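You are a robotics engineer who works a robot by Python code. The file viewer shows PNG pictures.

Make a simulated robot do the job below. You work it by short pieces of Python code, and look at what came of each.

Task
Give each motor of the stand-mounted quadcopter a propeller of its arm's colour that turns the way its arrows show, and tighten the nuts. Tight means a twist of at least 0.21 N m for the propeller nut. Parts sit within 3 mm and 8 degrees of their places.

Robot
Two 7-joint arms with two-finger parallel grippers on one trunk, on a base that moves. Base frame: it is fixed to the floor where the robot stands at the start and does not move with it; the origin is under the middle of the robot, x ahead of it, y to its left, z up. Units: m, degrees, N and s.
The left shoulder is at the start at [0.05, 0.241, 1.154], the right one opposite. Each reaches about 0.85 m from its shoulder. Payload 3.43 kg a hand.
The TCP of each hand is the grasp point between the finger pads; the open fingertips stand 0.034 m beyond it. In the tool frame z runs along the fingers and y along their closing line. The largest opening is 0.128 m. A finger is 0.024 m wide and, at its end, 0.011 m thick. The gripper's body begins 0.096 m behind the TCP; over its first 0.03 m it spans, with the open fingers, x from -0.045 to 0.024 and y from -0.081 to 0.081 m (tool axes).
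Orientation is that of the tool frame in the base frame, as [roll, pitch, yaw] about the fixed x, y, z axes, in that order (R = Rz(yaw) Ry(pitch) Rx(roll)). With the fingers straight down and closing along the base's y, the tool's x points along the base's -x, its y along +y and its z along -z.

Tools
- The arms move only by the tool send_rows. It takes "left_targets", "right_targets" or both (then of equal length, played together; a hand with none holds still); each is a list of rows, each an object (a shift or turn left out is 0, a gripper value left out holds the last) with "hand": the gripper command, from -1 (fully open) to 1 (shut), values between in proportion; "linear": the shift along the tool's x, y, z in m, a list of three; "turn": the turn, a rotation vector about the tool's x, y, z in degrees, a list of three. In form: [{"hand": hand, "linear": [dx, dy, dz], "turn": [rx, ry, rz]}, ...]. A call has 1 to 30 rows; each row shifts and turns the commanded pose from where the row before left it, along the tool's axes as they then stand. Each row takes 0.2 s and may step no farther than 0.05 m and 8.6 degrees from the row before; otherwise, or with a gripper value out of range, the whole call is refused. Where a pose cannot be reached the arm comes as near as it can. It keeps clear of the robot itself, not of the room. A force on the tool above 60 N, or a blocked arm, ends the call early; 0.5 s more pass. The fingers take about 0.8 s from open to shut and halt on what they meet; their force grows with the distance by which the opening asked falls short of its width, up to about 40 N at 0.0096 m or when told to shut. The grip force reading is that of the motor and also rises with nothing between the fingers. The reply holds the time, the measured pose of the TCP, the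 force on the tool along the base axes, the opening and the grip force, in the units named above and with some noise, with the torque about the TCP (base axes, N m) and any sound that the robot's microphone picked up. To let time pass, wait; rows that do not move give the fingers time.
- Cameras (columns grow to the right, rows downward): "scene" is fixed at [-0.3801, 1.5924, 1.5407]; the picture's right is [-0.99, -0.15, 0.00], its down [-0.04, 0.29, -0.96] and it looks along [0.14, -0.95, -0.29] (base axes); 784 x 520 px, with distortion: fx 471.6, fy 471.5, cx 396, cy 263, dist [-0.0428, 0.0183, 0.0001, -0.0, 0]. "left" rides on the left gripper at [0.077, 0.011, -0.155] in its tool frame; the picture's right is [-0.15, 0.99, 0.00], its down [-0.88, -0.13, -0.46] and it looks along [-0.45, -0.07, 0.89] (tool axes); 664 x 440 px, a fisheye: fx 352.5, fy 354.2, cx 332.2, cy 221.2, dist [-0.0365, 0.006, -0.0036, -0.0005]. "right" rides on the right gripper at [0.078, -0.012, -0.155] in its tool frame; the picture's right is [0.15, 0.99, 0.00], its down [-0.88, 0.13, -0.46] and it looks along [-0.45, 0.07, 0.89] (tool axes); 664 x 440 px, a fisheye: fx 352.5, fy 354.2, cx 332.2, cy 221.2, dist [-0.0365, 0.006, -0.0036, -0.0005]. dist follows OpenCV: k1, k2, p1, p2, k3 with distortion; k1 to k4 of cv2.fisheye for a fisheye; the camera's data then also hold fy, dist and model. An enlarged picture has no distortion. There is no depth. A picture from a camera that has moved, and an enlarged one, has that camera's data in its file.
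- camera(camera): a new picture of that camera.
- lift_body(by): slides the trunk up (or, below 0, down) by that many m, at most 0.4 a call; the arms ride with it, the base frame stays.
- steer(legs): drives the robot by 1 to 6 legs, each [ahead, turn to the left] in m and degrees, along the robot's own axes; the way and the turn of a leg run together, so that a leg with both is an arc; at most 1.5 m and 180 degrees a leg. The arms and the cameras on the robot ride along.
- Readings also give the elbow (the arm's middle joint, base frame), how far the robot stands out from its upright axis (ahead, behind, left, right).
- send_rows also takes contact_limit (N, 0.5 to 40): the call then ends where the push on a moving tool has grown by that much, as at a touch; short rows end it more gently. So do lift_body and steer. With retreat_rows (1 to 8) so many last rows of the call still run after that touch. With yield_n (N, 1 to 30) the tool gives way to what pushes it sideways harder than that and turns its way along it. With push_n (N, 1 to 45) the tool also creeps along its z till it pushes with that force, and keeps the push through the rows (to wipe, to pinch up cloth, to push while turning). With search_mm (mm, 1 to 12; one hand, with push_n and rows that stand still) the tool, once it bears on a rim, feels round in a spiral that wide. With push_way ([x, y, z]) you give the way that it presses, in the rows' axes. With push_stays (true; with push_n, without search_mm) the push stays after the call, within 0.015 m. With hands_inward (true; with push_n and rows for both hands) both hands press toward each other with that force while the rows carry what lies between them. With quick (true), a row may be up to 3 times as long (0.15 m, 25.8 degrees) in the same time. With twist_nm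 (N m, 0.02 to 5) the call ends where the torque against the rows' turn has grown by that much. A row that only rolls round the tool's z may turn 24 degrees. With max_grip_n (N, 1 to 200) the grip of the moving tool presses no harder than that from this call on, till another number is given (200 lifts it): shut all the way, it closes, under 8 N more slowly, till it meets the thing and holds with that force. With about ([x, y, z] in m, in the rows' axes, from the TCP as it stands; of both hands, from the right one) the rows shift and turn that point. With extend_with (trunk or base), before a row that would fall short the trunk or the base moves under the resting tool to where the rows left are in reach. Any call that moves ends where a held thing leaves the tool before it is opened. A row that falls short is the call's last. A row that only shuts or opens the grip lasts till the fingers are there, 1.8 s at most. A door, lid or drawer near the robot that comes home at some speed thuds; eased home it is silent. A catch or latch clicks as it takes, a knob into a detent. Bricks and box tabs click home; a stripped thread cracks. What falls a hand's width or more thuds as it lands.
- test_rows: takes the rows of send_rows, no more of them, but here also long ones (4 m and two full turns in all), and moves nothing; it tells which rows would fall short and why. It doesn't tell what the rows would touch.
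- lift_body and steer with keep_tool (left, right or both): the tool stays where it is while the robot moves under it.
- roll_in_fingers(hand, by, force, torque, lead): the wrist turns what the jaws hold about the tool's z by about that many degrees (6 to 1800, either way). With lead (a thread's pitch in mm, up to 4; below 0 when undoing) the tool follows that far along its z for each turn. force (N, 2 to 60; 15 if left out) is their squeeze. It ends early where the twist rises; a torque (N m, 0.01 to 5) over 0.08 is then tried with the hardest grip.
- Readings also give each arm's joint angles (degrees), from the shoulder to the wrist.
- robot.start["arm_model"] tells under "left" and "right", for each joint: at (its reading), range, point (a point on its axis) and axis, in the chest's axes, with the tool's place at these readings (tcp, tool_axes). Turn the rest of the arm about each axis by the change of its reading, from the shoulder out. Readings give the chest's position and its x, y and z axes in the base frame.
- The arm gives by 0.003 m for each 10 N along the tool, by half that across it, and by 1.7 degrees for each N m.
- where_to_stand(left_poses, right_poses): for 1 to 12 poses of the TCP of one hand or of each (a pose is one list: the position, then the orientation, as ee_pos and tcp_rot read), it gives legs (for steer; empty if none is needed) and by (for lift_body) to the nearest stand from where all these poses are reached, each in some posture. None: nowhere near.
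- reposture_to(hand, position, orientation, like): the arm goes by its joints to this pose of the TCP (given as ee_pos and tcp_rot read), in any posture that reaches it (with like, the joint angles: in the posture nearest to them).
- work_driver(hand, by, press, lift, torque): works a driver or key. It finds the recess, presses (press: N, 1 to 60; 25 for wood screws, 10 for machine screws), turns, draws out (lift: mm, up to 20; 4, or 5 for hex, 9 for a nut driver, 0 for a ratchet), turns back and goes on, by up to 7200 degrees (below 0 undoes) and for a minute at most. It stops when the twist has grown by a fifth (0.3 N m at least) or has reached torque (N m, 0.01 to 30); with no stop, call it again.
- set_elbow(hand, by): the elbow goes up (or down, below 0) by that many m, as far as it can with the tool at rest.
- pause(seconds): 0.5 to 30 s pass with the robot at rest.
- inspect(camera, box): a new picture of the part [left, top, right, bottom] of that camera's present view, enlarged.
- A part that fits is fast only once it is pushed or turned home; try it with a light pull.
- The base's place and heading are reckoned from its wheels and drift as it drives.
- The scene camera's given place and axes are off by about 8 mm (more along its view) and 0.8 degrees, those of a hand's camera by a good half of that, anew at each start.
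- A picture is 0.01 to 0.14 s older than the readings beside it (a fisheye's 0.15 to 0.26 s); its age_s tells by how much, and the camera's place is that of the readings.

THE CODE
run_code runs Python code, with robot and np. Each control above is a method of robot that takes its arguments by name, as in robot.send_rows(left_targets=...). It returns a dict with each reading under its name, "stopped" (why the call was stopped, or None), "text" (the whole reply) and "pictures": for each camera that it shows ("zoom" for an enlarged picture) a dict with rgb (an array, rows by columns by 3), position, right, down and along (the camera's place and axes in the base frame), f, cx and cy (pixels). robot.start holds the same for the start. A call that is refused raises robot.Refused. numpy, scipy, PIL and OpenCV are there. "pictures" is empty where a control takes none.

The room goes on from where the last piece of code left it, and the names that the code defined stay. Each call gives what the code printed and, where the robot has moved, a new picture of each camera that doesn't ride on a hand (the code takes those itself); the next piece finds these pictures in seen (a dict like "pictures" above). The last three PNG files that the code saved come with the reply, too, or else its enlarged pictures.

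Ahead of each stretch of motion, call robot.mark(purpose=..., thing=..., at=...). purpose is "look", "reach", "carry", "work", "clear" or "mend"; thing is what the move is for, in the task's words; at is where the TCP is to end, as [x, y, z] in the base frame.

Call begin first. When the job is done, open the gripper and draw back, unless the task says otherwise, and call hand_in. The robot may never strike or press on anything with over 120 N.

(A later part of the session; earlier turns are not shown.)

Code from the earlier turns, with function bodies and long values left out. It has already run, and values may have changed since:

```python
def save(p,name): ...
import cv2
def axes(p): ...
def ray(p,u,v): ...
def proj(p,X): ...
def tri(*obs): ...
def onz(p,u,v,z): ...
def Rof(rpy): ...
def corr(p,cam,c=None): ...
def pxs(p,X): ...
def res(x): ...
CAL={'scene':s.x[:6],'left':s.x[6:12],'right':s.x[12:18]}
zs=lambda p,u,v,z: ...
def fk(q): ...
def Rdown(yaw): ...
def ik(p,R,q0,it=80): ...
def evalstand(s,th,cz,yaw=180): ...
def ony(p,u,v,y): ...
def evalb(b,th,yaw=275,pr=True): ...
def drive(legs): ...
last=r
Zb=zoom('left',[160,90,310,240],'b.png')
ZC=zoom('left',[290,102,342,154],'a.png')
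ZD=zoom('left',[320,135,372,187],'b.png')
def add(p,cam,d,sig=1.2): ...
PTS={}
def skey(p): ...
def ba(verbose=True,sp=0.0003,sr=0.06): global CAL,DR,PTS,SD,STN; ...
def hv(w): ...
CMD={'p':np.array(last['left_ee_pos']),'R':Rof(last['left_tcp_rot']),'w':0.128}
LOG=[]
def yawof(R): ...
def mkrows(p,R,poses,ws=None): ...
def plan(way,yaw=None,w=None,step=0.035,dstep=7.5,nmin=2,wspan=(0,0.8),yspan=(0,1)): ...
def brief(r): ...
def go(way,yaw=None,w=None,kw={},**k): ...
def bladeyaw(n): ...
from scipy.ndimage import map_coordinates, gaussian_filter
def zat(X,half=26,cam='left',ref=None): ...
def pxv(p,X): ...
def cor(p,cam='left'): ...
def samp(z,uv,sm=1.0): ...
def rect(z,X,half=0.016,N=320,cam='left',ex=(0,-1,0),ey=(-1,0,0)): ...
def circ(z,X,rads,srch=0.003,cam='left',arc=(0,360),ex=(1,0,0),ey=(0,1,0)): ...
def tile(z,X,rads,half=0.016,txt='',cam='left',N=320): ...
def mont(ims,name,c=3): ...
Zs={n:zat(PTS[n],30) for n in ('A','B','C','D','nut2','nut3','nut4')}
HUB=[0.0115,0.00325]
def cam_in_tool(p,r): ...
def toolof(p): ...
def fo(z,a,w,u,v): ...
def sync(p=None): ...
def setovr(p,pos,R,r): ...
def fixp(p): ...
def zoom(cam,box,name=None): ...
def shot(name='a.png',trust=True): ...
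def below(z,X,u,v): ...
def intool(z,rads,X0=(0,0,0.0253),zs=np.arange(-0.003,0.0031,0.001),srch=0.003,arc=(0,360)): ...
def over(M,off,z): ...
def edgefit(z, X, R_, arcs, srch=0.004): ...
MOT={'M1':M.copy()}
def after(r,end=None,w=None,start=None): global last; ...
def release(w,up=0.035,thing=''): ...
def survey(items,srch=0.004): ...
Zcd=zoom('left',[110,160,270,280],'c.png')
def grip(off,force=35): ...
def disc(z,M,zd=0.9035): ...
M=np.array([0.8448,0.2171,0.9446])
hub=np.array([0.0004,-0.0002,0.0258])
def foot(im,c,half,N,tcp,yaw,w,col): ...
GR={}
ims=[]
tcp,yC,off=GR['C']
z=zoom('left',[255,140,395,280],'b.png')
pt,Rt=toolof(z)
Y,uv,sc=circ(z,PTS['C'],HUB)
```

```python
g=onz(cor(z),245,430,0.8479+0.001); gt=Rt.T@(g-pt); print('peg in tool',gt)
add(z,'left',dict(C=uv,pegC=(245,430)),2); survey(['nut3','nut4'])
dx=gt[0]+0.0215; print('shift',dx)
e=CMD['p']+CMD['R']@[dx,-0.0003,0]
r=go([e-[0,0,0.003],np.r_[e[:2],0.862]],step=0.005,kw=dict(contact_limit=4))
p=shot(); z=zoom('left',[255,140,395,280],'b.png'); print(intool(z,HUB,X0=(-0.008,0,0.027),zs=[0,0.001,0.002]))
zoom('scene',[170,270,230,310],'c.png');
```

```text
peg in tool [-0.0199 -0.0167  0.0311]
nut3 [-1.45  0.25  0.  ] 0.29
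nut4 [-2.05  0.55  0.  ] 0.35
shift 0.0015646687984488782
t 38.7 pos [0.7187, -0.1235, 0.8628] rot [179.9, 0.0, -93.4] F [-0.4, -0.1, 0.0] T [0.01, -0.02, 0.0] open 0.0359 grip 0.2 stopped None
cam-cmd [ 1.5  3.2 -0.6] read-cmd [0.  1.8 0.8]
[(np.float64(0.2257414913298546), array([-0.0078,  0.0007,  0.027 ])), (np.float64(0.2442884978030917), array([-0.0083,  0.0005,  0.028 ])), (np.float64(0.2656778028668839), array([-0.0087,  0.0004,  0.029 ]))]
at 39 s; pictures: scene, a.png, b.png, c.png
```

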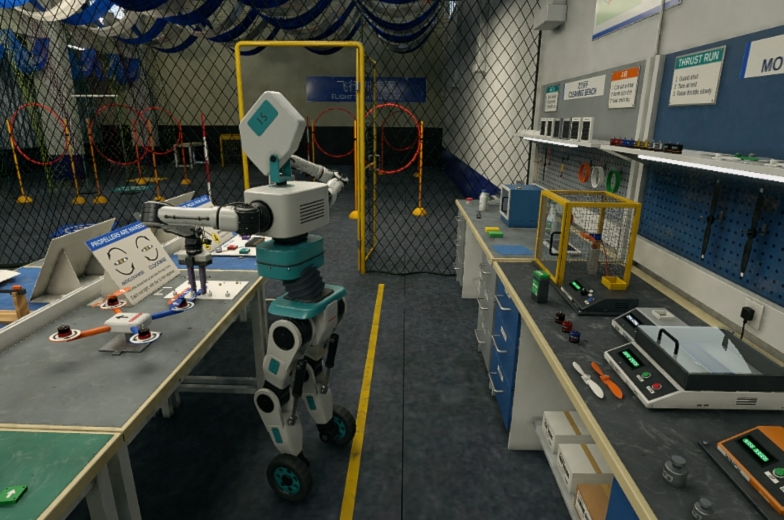

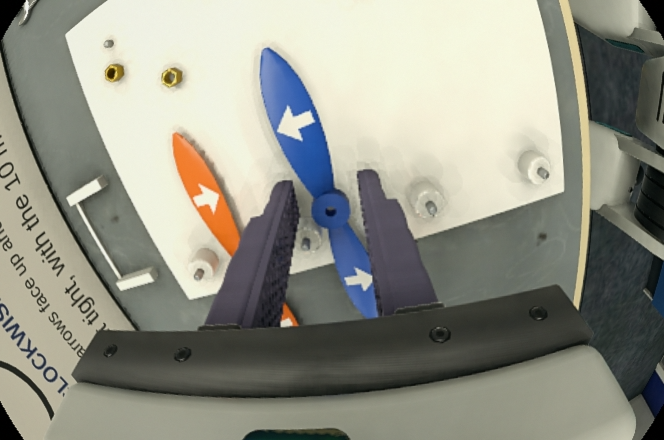

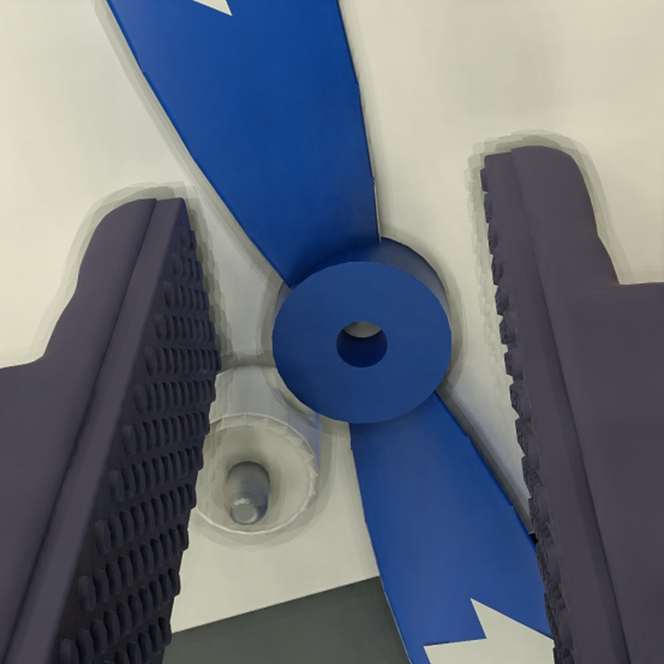

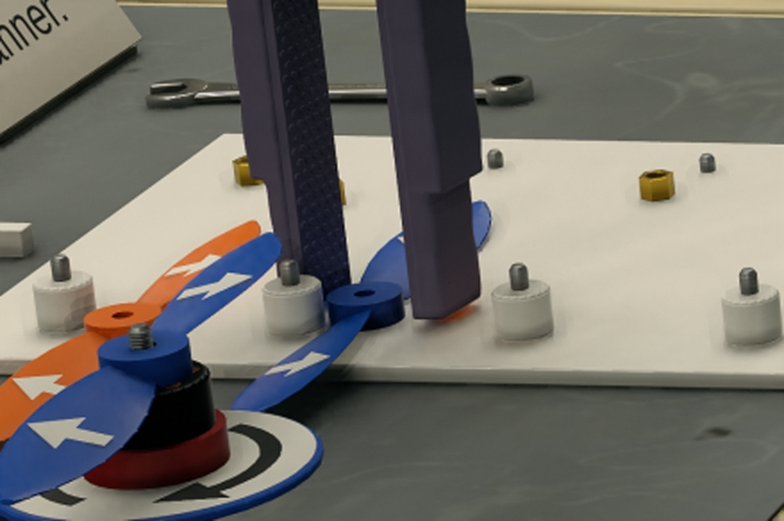

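```python
survey(['C','nut3','nut4'])
grip([0,0.0002,0.0015],force=30)
p=shot(); z=zoom('left',[255,140,395,280],'b.png'); print(intool(z,HUB,X0=(-0.008,0,0.027),zs=[-0.001,0,0.001,0.002]))
```

```text
C [-0.4 -1.4  0. ] 0.25
nut3 [-2.    0.05  0.  ] 0.28
nut4 [-2.35  0.25  0.  ] 0.37
t 39.6 pos [0.7175, -0.1238, 0.8608] rot [179.9, 0.0, -93.4] F [-0.3, 0.3, 1.0] T [0.04, 0.04, 0.03] open 0.0202 grip 21.4 stopped None
cam-cmd [-1.6  1.9  0.5] read-cmd [-1.   1.5  0.3]
[(np.float64(0.2551173595078643), array([-0.0086, -0.0002,  0.026 ])), (np.float64(0.2670129808103976), array([-0.0091, -0.0004,  0.027 ])), (np.float64(0.2743388829920381), array([-0.0096, -0.0004,  0.028 ])), (np.float64(0.27532988706031225), array([-0.0101, -0.0005,  0.029 ]))]
at 40 s; pictures: scene, a.png, b.png
```

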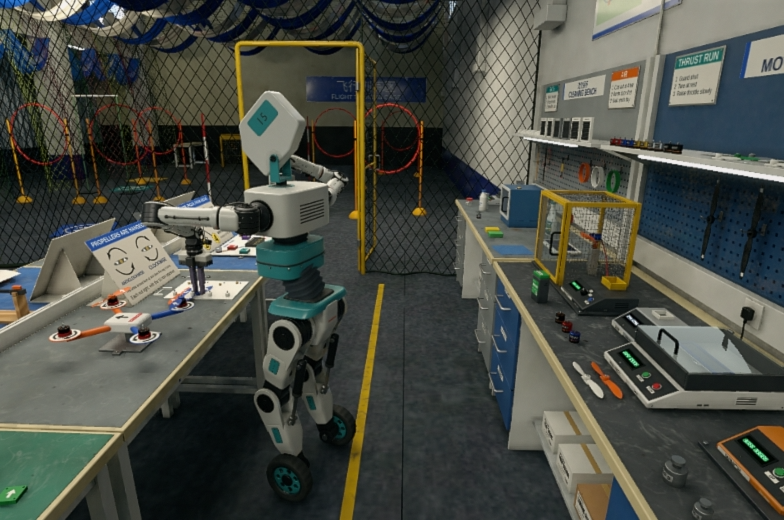

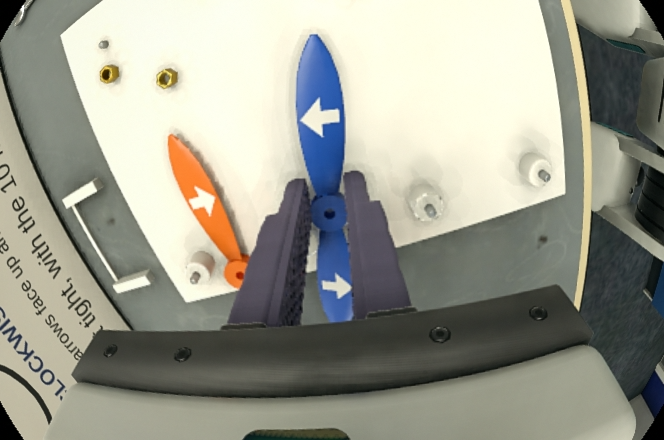

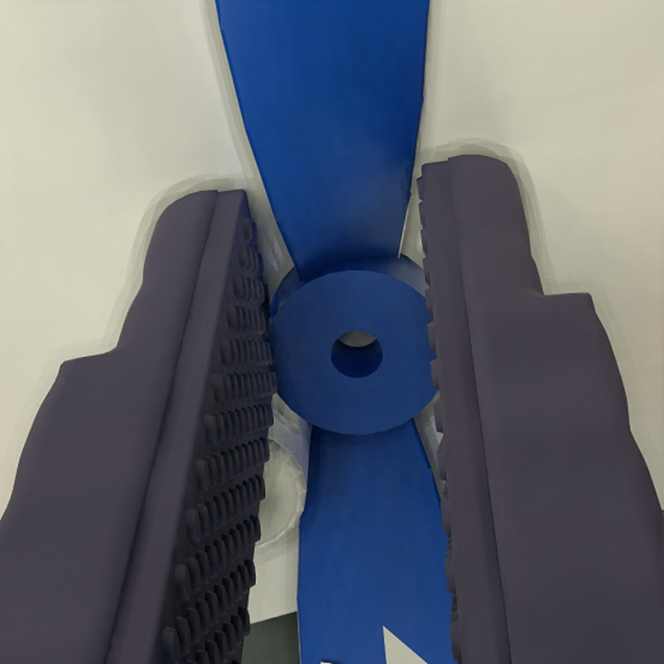

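```python
M=PTS['M2'].copy(); hub=np.array([-0.0091,-0.0003,0.027])
robot.mark(purpose='carry',thing='blue anticlockwise propeller',at=[float(x) for x in over(M,hub,0.9665)])
way=[CMD['p']+[0,-0.002,0.03],[0.705,-0.06,0.97],[0.66,0.16,1.025],[0.59,0.38,1.02],over(M,hub,1.002),over(M,hub,0.988)]
rows,end=plan(way,step=0.04); t=robot.test_rows(left_targets=rows)['text']; print(len(rows),t)
if 'every row' in t:
    r=robot.send_rows(left_targets=rows); after(r,end); print(r['left_joint angles'])
    p=shot(); z=zoom('left',[255,110,405,260],'b.png')
    print(M,disc(z,M),intool(z,HUB,X0=hub,zs=[0,0.001]))
```

```text
22 every row is in reach
t 44.4 pos [0.5649, 0.4265, 0.9882] rot [179.8, 0.0, -93.4] F [-0.1, 0.4, -0.3] T [0.0, -0.03, 0.0] open 0.0201 grip 27.8 stopped None
[90.1, 128.6, -86.0, 109.9, -88.7, 93.9, -97.3]
cam-cmd [-1.   2.4 -0.8] read-cmd [-0.6  1.5  0.2]
[0.5664 0.4341 0.9442] (array([0.5685, 0.4358, 0.0399]), array([0.5685, 0.4358]), 96) [(np.float64(0.31662742432796936), array([-0.0091, -0.0002,  0.027 ])), (np.float64(0.3248038044165503), array([-0.0097, -0.0003,  0.028 ]))]
at 44 s; pictures: scene, a.png, b.png
```

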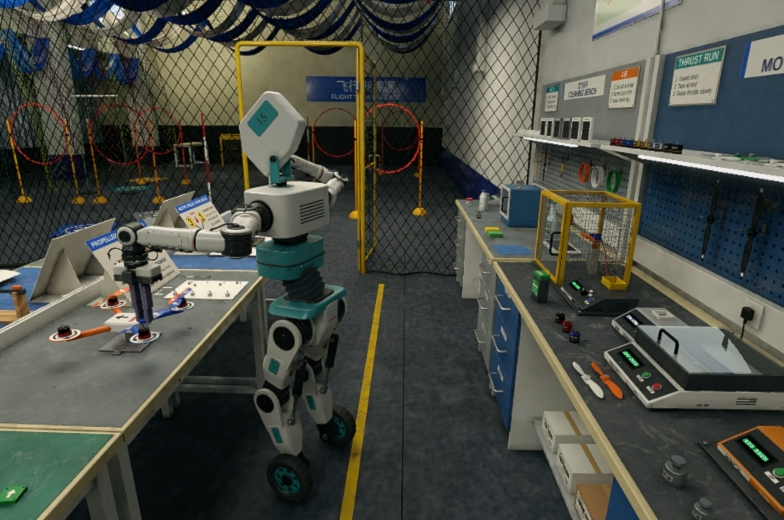

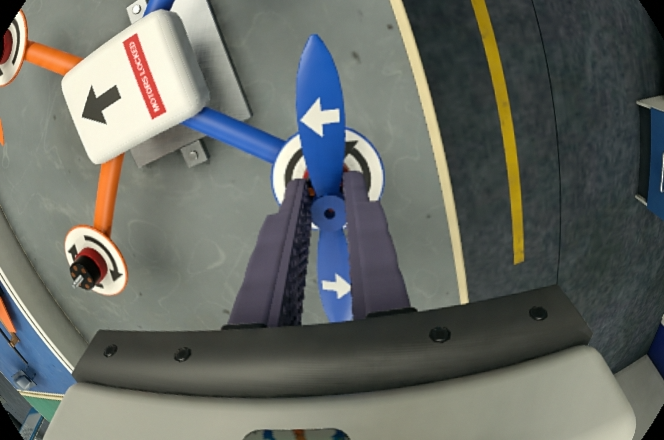

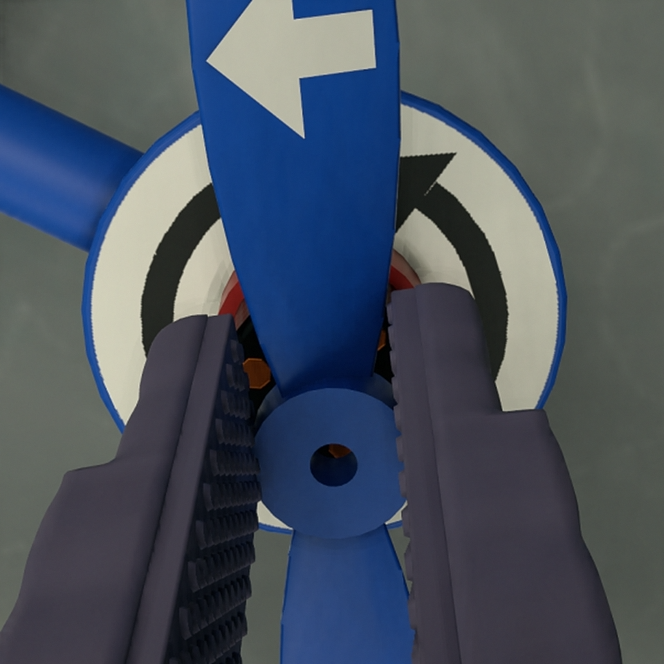

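```python
Zm4=zat(PTS['M4']-[0,0,0.01],34,); save(Zm4,'c.png')
M=np.array([0.5685,0.4356,0.9446]); hub=np.array([-0.0091,-0.0002,0.027]); MOT['M2']=M.copy()
r=go([over(M,hub,0.985),over(M,hub,0.963)],step=0.005,kw=dict(contact_limit=5))
p=shot(); z=zoom('left',[255,110,405,260],'b.png'); print(disc(z,M))
```

```text
t 46.1 pos [0.5673, 0.4268, 0.9653] rot [-180.0, 0.1, -93.4] F [-0.5, 0.3, 3.4] T [0.02, 0.02, 0.03] open 0.0201 grip 26.9 stopped None
cam-cmd [-0.5  1.6  2.3] read-cmd [-0.4  0.3  2.3]
(array([0.5679, 0.4343, 0.0395]), array([0.5679, 0.435 ]), 91)
at 46 s; pictures: scene, c.png, a.png, b.png
```

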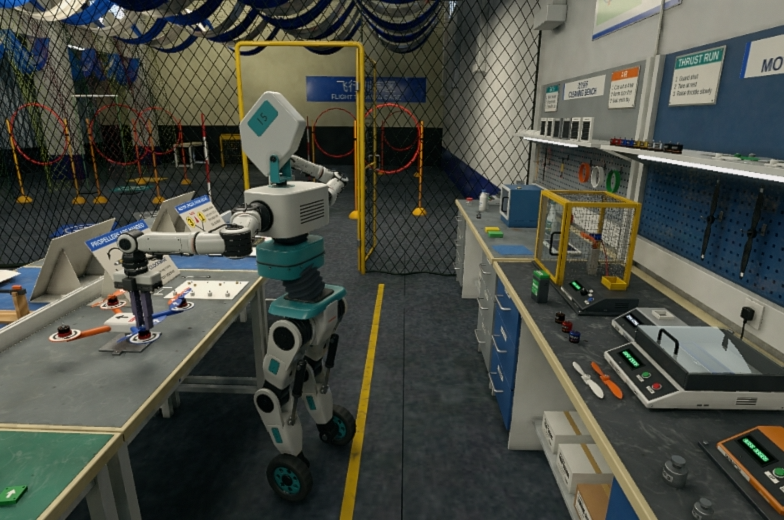

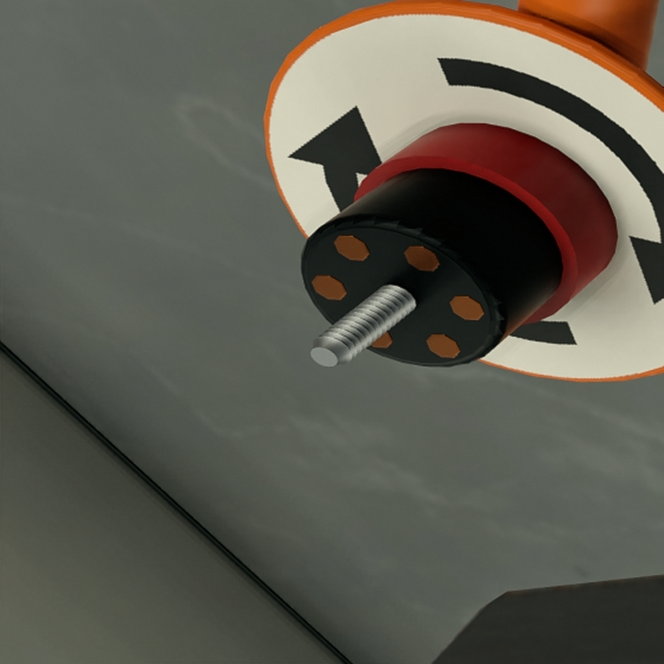

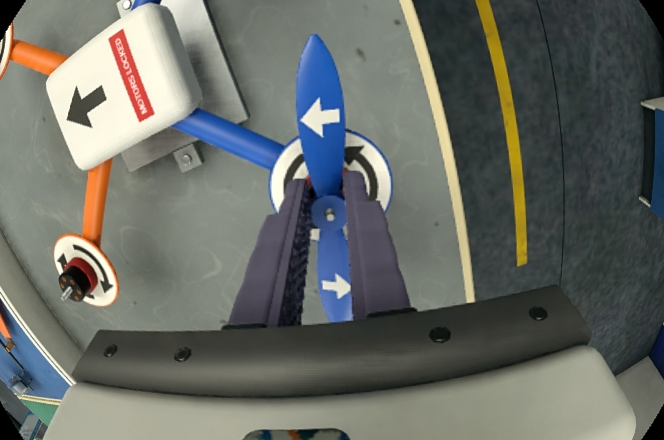

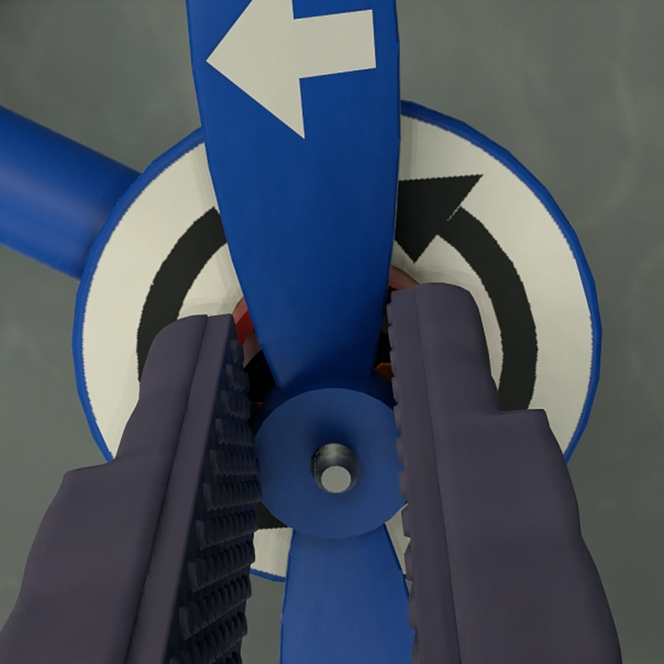

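```python
add(Zm4,'left',dict(M4=(323,357)),1.5)
release(0.036,up=0.038,thing='blue anticlockwise propeller')
tcp,yD,off=GR['D']
robot.mark(purpose='reach',thing='orange clockwise propeller',at=[float(tcp[0]),float(tcp[1]),0.8605])
r=go([[0.60,0.37,1.02],[0.70,0.14,1.015],[0.77,-0.04,0.955],[tcp[0],tcp[1],0.905],[tcp[0],tcp[1],0.88]],yaw=yD,yspan=(0,0.8),step=0.04)
p=shot(); z=zoom('left',[250,110,400,260],'b.png')
pt,Rt=toolof(z)
Y,uv,sc=circ(z,PTS['D'],HUB); print('hub in tool',Rt.T@(Y-pt),sc,(Y-PTS['D'])*1000)
print('peg in tool',Rt.T@(PTS['pegD']+Y-PTS['D']-pt))
zoom('scene',[112,310,172,350],'c.png');
```

```text
t 47.5 pos [0.5669, 0.4276, 1.001] rot [-180.0, 0.2, -93.3] F [-0.3, 0.2, 0.7] T [0.0, 0.03, 0.0] open 0.0362 grip 0.0 stopped None
t 51.9 pos [0.7835, -0.078, 0.8806] rot [179.8, 0.2, -72.0] F [-0.5, -0.2, -0.1] T [-0.02, 0.01, -0.04] open 0.0362 grip 0.0 stopped None
cam-cmd [0.7 1.7 0.5] read-cmd [0.7 1.9 0.6]
hub in tool [ 0.0063 -0.0001  0.0458] 0.22343228830060716 [ 0.5 -1.6  0. ]
peg in tool [ 0.0241 -0.0224  0.0316]
at 52 s; pictures: scene, a.png, b.png, c.png
```

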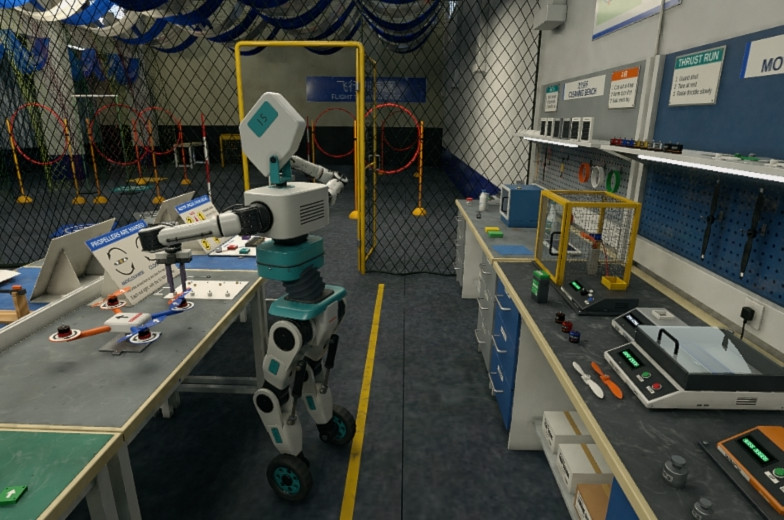

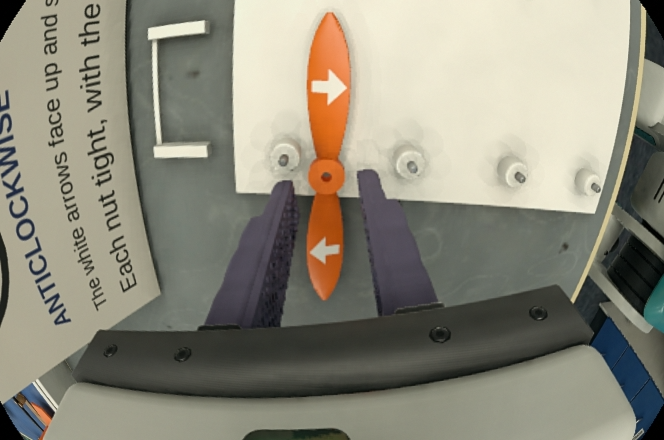

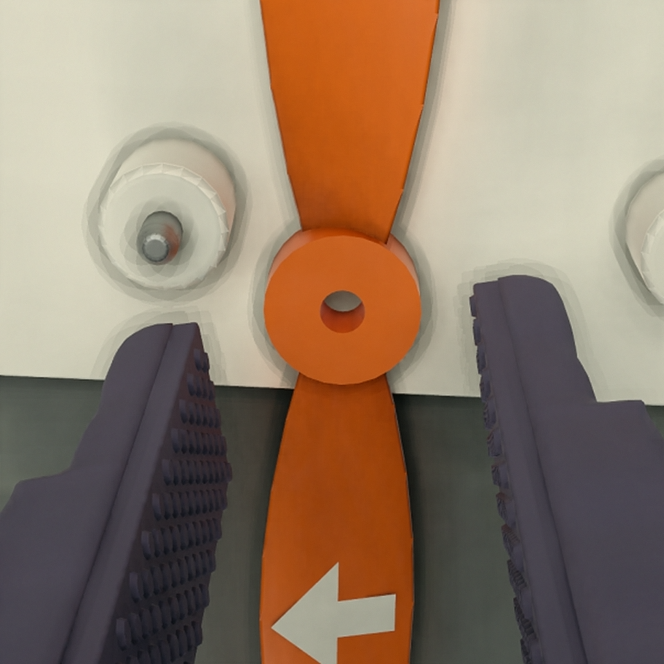

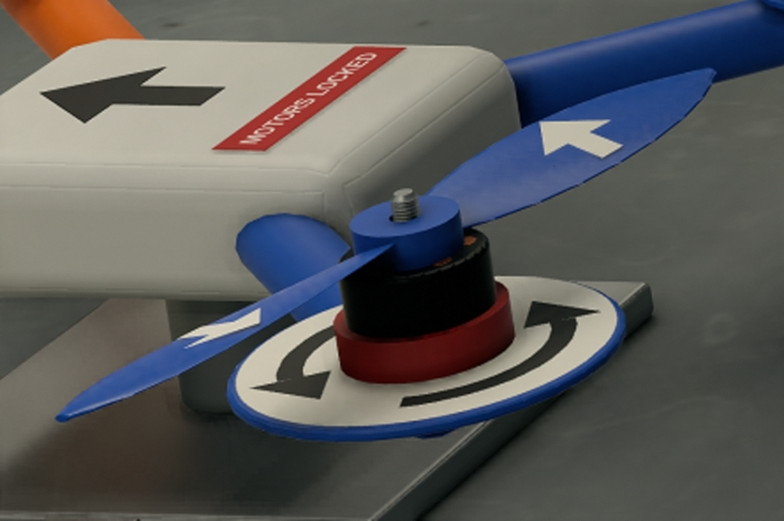

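```python
add(z,'left',dict(D=uv,pegD=(155,247)),2)
e=CMD['p']+CMD['R']@[0.0012,0,0]
r=go([e-[0,0,0.004],np.r_[e[:2],0.8605]],step=0.005,kw=dict(contact_limit=4))
if not r['stopped']:
    grip([0,0,0],force=35)
p=shot(); z=zoom('left',[255,120,395,260],'b.png'); print(intool(z,HUB,X0=(0.005,0,0.026),zs=[-0.001,0,0.001,0.002]))
ba(['M1','M2','M3','M4','nut1','nut2','nut3','nut4','corner2'],sp=0.0008,sr=0.08)
```

```text
t 53.4 pos [0.7845, -0.0791, 0.8611] rot [179.8, 0.2, -72.0] F [-0.2, 0.3, 0.8] T [0.0, 0.01, -0.01] open 0.0362 grip 0.0 stopped None
t 54.4 pos [0.7845, -0.0791, 0.861] rot [179.8, 0.1, -71.6] F [-0.3, 0.1, 0.3] T [0.03, 0.03, -0.01] open 0.0201 grip 30.9 stopped None
cam-cmd [1.2 2.4 0.4] read-cmd [1.3 1.9 0.5]
[(np.float64(0.22484721757172138), array([ 0.0046, -0.    ,  0.025 ])), (np.float64(0.23908952717461301), array([ 0.0042, -0.0001,  0.026 ])), (np.float64(0.2516610697278209), array([ 0.0038, -0.0002,  0.027 ])), (np.float64(0.2584667159330233), array([ 0.0033, -0.0003,  0.028 ]))]
cost 59.5 n 136 left [0.2904 0.0352 0.0539] [ 2.4697 -2.1881  0.7513] sd [0.113  0.1074 0.0897] [0.4757 0.4836 0.7759] drift [-0.0002  0.0025  0.0113]
  outlier Ctip scene (199, 377) [2.8851 2.5461]
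M1 [0.5964 0.1877 0.9435] [0.6 0.6 1.1]
M2 [0.5665 0.4355 0.9439] [1.4 1.3 1.4]
M3 [0.845  0.217  0.9432] [0.7 0.7 1.2]
M4 [0.8153 0.4646 0.9439] [1.1 1.  1.1]
corner2 [ 0.5553 -0.0945  0.8222] [0.5 0.6 1.2]
nut1 [ 0.6213 -0.2749  0.831 ] [0.7 0.7 1.3]
nut2 [ 0.6851 -0.2423  0.8304] [0.7 0.6 1.7]
nut3 [ 0.7904 -0.2148  0.8317] [0.7 0.6 1.2]
nut4 [ 0.8291 -0.2325  0.8311] [0.8 0.6 1.3]
at 54 s; pictures: scene, a.png, b.png
```

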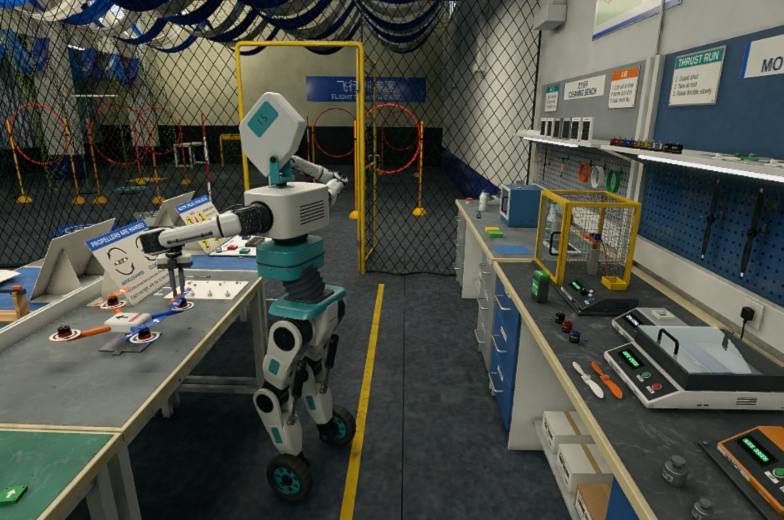

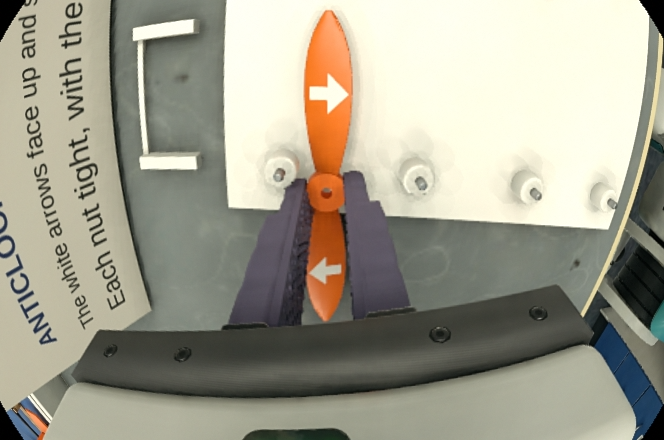

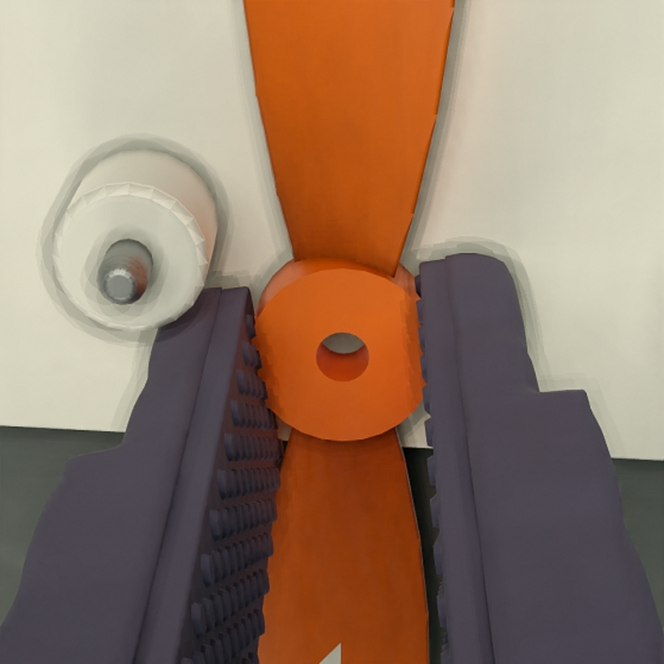

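```python
CAL['left']=np.r_[np.radians([0.274,0.1551,0.1283]),np.array([2.9921,-2.1564,0.6443])/1000]; CALL=CAL['left'].copy(); STN={}
M=np.array([0.8163,0.465,0.9446]); hub=np.array([0.0039,-0.0001,0.0268])
robot.mark(purpose='carry',thing='orange clockwise propeller',at=[float(x) for x in over(M,hub,0.9665)])
way=[CMD['p']+[0,0.001,0.03],[0.785,-0.02,0.97],[0.795,0.18,1.025],[0.81,0.41,1.02],over(M,hub,1.002),over(M,hub,0.988)]
rows,end=plan(way,step=0.04); t=robot.test_rows(left_targets=rows)['text']; print(len(rows),t)
if 'every row' in t:
    r=robot.send_rows(left_targets=rows); after(r,end); print(r['left_joint angles'])
    p=shot(); z=zoom('left',[255,90,405,240],'b.png')
    print(M,disc(z,M),intool(z,HUB,X0=hub,zs=[0,0.001,0.002]))
```

```text
21 every row is in reach
t 59.1 pos [0.8138, 0.4695, 0.9872] rot [179.9, 0.1, -71.6] F [1.0, 0.7, 0.5] T [0.01, -0.02, -0.01] open 0.0201 grip 31.1 stopped None
[81.5, 77.3, -73.6, 45.5, -97.2, 94.6, -89.1]
cam-cmd [-1.7  1.2 -1.2] read-cmd [-1.2  0.8 -0.8]
[0.8163 0.465  0.9446] (array([0.8167, 0.4657, 0.0402]), array([0.8167, 0.4655]), 105) [(np.float64(0.30762047397105174), array([ 0.0038, -0.0002,  0.0268])), (np.float64(0.31686389817712896), array([ 0.0034, -0.0003,  0.0278])), (np.float64(0.3204039111030288), array([ 0.0029, -0.0004,  0.0288]))]
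at 59 s; pictures: scene, a.png, b.png
```

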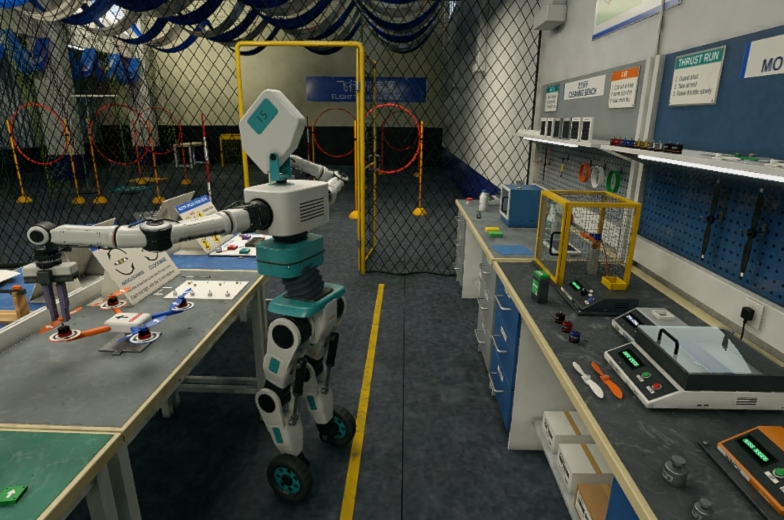

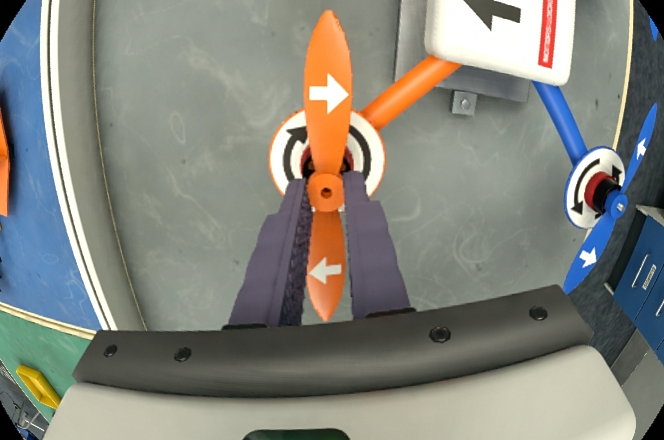

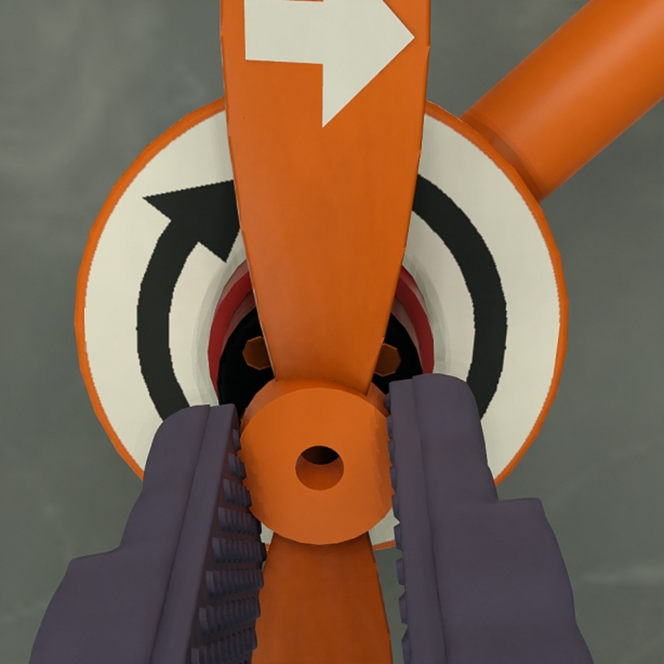

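```python
M=np.array([0.8167,0.4653,0.9446]); hub=np.array([0.0038,-0.0002,0.0268]); MOT['M4']=M.copy()
r=go([over(M,hub,0.985),over(M,hub,0.9645)],step=0.005,kw=dict(contact_limit=5))
p=shot(); z=zoom('left',[255,90,405,240],'b.png'); print(disc(z,M))
zoom('scene',[35,310,95,350],'c.png');
```

```text
t 61.1 pos [0.8155, 0.4706, 0.9658] rot [179.8, 0.1, -71.6] F [-0.1, -0.1, 0.1] T [0.0, -0.02, 0.03] open 0.0201 grip 31.1 stopped stopped in row 6 (left hand): the force on the tool changed by as much as was asked; the commanded pose now lies on the row's line, as far along as the tool got
cam-cmd [-1.8  0.5  0.1] read-cmd [0.2 1.8 0. ]
(array([0.8161, 0.4655, 0.0401]), array([0.8161, 0.4654]), 99)
at 61 s; pictures: scene, a.png, b.png, c.png
```

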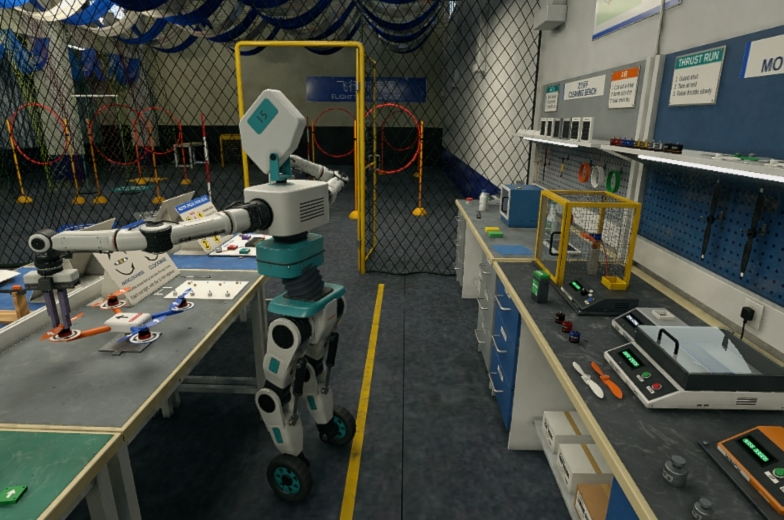

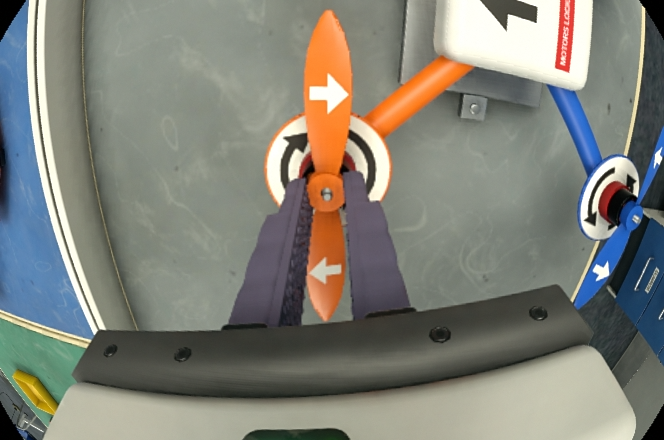

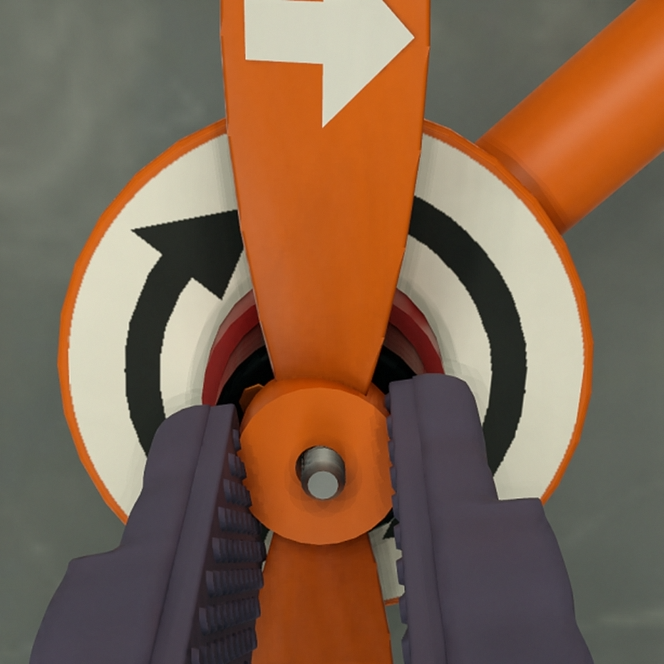

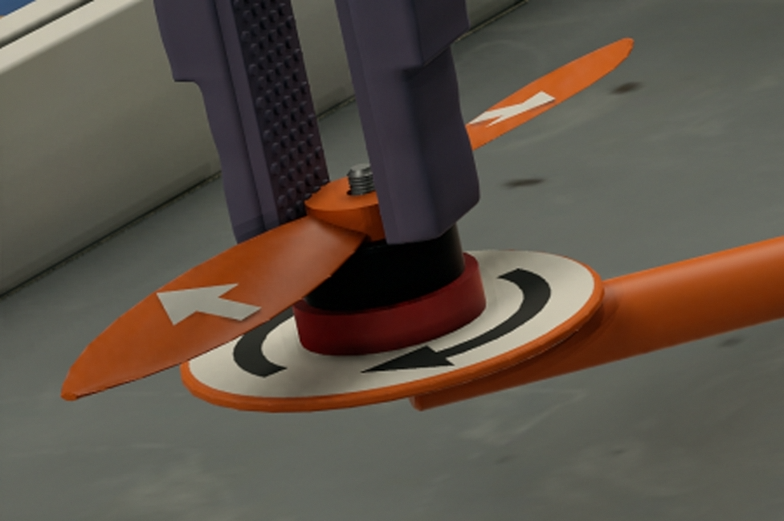

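```python
NUT={'nut1':np.array([0.6215,-0.2748,0.8332]),'nut2':np.array([0.6851,-0.2421,0.8332]),'nut3':np.array([0.7905,-0.2147,0.8332]),'nut4':np.array([0.829,-0.2323,0.8332])}
def hexfit(z,X,srch=0.003,angs=np.arange(0,60,1.5),af=0.005,cam='left',hole=0.0031):
    q=cor(z,cam); d=0.00005; N=int(2*(0.0065+srch)/d)|1; h=(N-1)/2*d; g=np.linspace(-h,h,N)
    G=np.asarray(X)+g[None,:,None]*np.array([1.,0,0])+g[:,None,None]*np.array([0,1.,0])
    im=np.log(samp(z,pxv(q,G),0.7)+15)
    gx=np.stack([gaussian_filter(im[...,k],2.5,order=(0,1)) for k in range(3)],-1);gy=np.stack([gaussian_filter(im[...,k],2.5,order=(1,0)) for k in range(3)],-1)
    c0=(N-1)//2;m=int(srch/d);best=(0,)
    for a0 in angs:
        S=np.zeros((2*m+1,2*m+1))
        for k in range(6):
            a=np.radians(a0+60*k);c_,s_=np.cos(a),np.sin(a);E=np.sqrt(np.linalg.norm(gx*c_+gy*s_,axis=-1))
            for t in np.linspace(-0.0026,0.0026,11):
                j=int(round(c0+(af*c_-t*s_)/d));i=int(round(c0+(af*s_+t*c_)/d));S+=E[i-m:i+m+1,j-m:j+m+1]
        S=gaussian_filter(S,1)/66;i,j=np.unravel_index(S.argmax(),S.shape)
        if S.max()>best[0]: best=(S.max(),a0,np.asarray(X)+np.array([(j-m)*d,(i-m)*d,0]))
    return best
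def hextile(z,Y,a0,txt=''):
    half=0.011;N=320;im=tile(z,Y,[0.0031],half,txt);k=(N-1)/2/half
    for a in np.radians(a0+30+60*np.arange(6)):
        cv2.circle(im,(int(round((N-1)/2-0.00577*np.sin(a)*k)),int(round((N-1)/2-0.00577*np.cos(a)*k))),2,(255,0,0),-1)
    return im
ims=[];HEX={}
for n,z_ in (('nut1',Zb),('nut2',Zb),('nut3',Zb),('nut4',Zb),('nut2',Zs['nut2']),('nut3',Zs['nut3']),('nut4',Zs['nut4'])):
    fixp(z_); sc,a0,Y=hexfit(z_,NUT[n]); print(n,round(sc,2),'flat normal',a0,(Y-NUT[n])*1000); HEX[n]=a0; ims.append(hextile(z_,Y,a0,n))
mont(ims,'a.png',4)
for k in '124': d=PTS['stud'+k]-PTS['nut'+k]; print(k,np.linalg.norm(d[:2]),np.degrees(np.arctan2(d[1],d[0])))
```

```text
nut1 0.24 flat normal 45.0 [ 0.75 -0.8   0.  ]
nut2 0.23 flat normal 7.5 [ 0.6 -0.7  0. ]
nut3 0.22 flat normal 39.0 [-0.8   1.15  0.  ]
nut4 0.21 flat normal 49.5 [ 1.1 -0.9  0. ]
nut2 0.39 flat normal 7.5 [0.4  0.35 0.  ]
nut3 0.35 flat normal 43.5 [0.5  0.85 0.  ]
nut4 0.31 flat normal 51.0 [0.75 1.1  0.  ]
1 0.015266031332272065 -165.02343923404356
2 0.028085681756638458 -99.12821110502628
4 0.02047021714000025 -87.90441969138874
at 61 s; pictures: a.png
```

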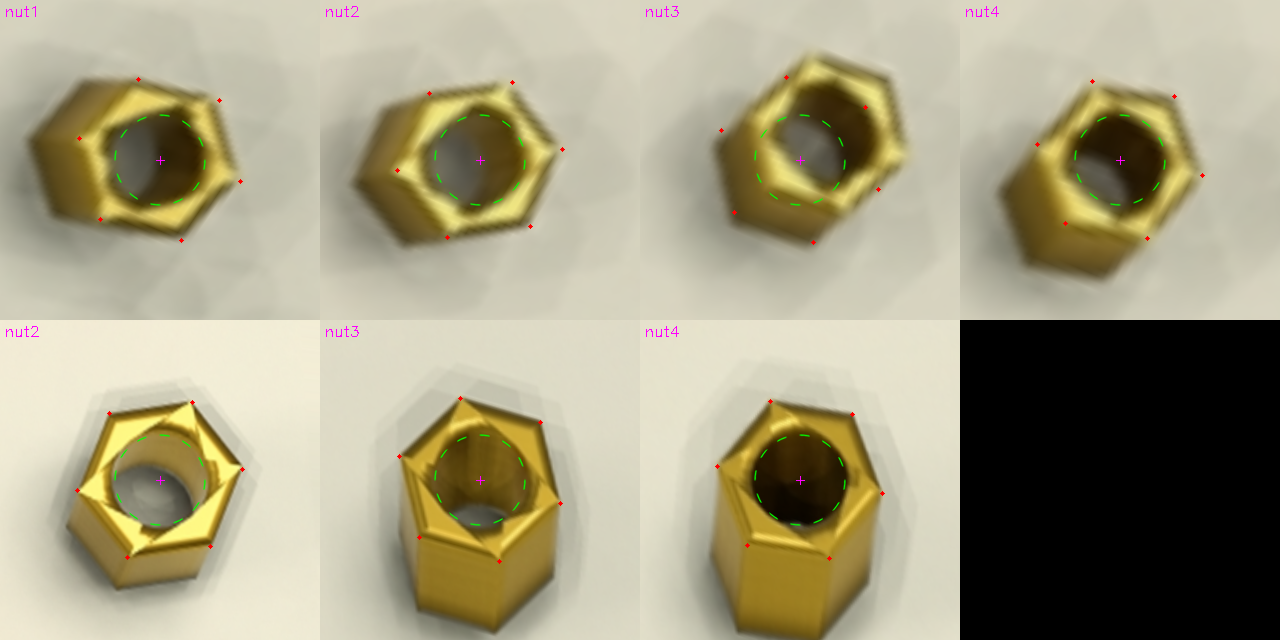

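```python
HEX={'nut1':45.0,'nut2':7.5,'nut3':43.5,'nut4':51.0}
release(0.034,up=0.036,thing='orange clockwise propeller')
N_=NUT['nut3']+[0,-0.0012,0]
robot.mark(purpose='reach',thing='propeller nut',at=[float(N_[0]),float(N_[1]),0.862])
r=go([[0.81,0.40,1.02],[0.795,0.13,1.015],[0.79,-0.14,0.95],[N_[0],N_[1],0.895],[N_[0],N_[1],0.872]],yaw=313.5,w=0.022,yspan=(0,0.8),step=0.042)
p=shot(); z=zoom('left',[285,150,375,240],'b.png')
pt,Rt=toolof(z)
sc,a0,Y=hexfit(z,NUT['nut3'],srch=0.004); print('nut in tool',Rt.T@(Y-pt),sc,a0,(Y-NUT['nut3'])*1000)
mont([hextile(z,Y,a0)],'c.png',1)
```

```text
t 62.6 pos [0.8146, 0.4697, 1.0023] rot [179.9, 0.0, -71.6] F [0.5, 0.4, -1.0] T [0.02, -0.01, -0.01] open 0.0339 grip 0.1 stopped None
t 67.6 pos [0.7906, -0.2133, 0.8729] rot [-179.9, -0.1, -46.3] F [0.2, -0.1, -0.8] T [0.01, -0.05, 0.0] open 0.0228 grip 0.1 stopped None
cam-cmd [-0.1  2.8  0.6] read-cmd [0.1 2.6 0.9]
nut in tool [0.0013 0.0058 0.0396] 0.10011147818370571 40.5 [-3.4  -3.35  0.  ]
at 68 s; pictures: scene, a.png, b.png, c.png
```

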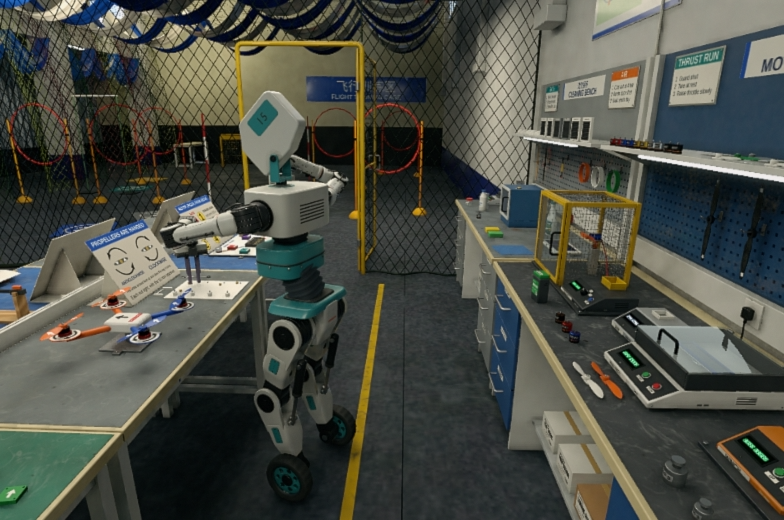

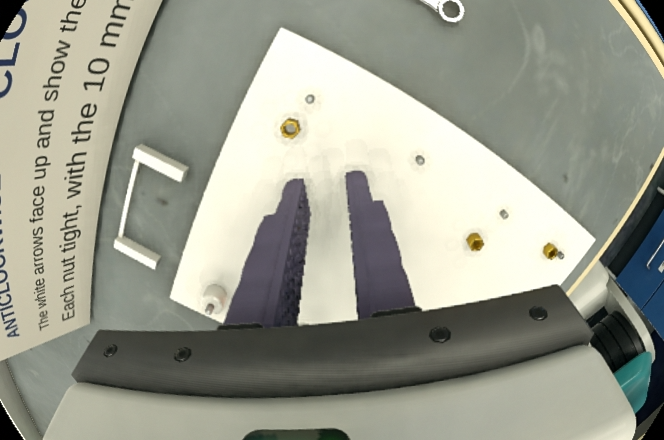

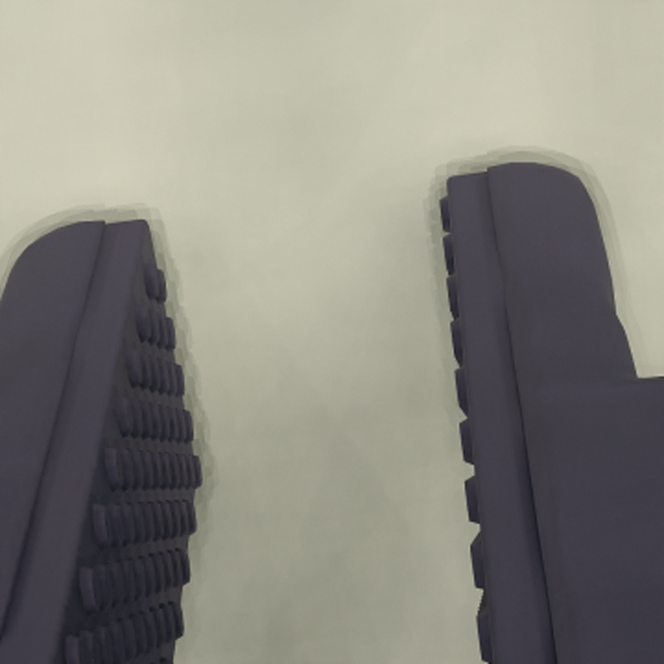

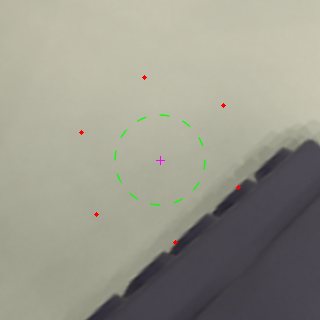

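```python
zoom('scene',[165,262,255,312],'a.png')
zoom('scene',[42,255,282,400],'b.png')
r=robot.camera(camera='right'); save(r['pictures']['right'],'c.png')
print([ (l[1]['clock'],l[1]['text'].split('\n')[-1][:80]) for l in LOG[-8:]])
print(last['text'])
```

```text
[(47.5, 'chest axes: [[0.9668, -0.2556, 0.0], [0.2556, 0.9668, 0.0002], [0.0, -0.0002, 1.'), (51.9, 'chest axes: [[0.9668, -0.2556, 0.0], [0.2556, 0.9668, 0.0], [0.0, 0.0, 1.0]]'), (53.4, 'chest axes: [[0.9668, -0.2556, 0.0], [0.2556, 0.9668, 0.0], [0.0, 0.0, 1.0]]'), (54.4, 'chest axes: [[0.9668, -0.2556, 0.0], [0.2556, 0.9668, 0.0], [0.0, 0.0, 1.0]]'), (59.1, 'chest axes: [[0.9668, -0.2556, 0.0001], [0.2556, 0.9668, 0.0], [-0.0001, 0.0, 1.'), (61.1, 'stopped in row 6 (left hand): the force on the tool changed by as much as was as'), (62.6, 'chest axes: [[0.9668, -0.2556, 0.0], [0.2556, 0.9668, 0.0], [0.0, 0.0, 1.0]]'), (67.6, 'chest axes: [[0.9668, -0.2556, 0.0], [0.2556, 0.9668, 0.0], [0.0, 0.0, 1.0]]')]
clock: 67.6
left_ee_pos: [0.7906, -0.2133, 0.8729]
left_tcp_rot: [-179.9, -0.1, -46.3]
left_wrist_force: [0.2, -0.1, -0.8]
left_wrist_torque: [0.01, -0.05, 0.0]
left_opening: 0.0228
left_grip_force: 0.1
left_joint angles: [74.6, 12.2, -82.9, 68.9, -105.5, 88.0, 24.6]
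left_elbow: [0.6721, 0.0623, 1.1236]
right_ee_pos: [0.477, -0.5323, 1.136]
right_tcp_rot: [-179.9, 0.0, 165.1]
right_wrist_force: [0.0, 0.3, 0.5]
right_wrist_torque: [-0.02, 0.01, -0.03]
right_opening: 0.128
right_grip_force: 0.0
right_joint angles: [111.4, 77.4, -77.1, 123.8, -65.6, 114.7, -127.6]
right_elbow: [0.2502, -0.6813, 1.2393]
left joints allow a turn about the tool's z of: [190.0, -150.0]
trunk travel left (down, up): [-0.375, 0.026]
robot x, y, heading: [0.2609, -0.126, -14.8]
stands out: [0.613, 0.28, 0.353, 0.604]
chest position: [0.2648, -0.1257, 1.2027]
chest axes: [[0.9668, -0.2556, 0.0], [0.2556, 0.9668, 0.0], [0.0, 0.0, 1.0]]
at 68 s; pictures: a.png, b.png, c.png
```

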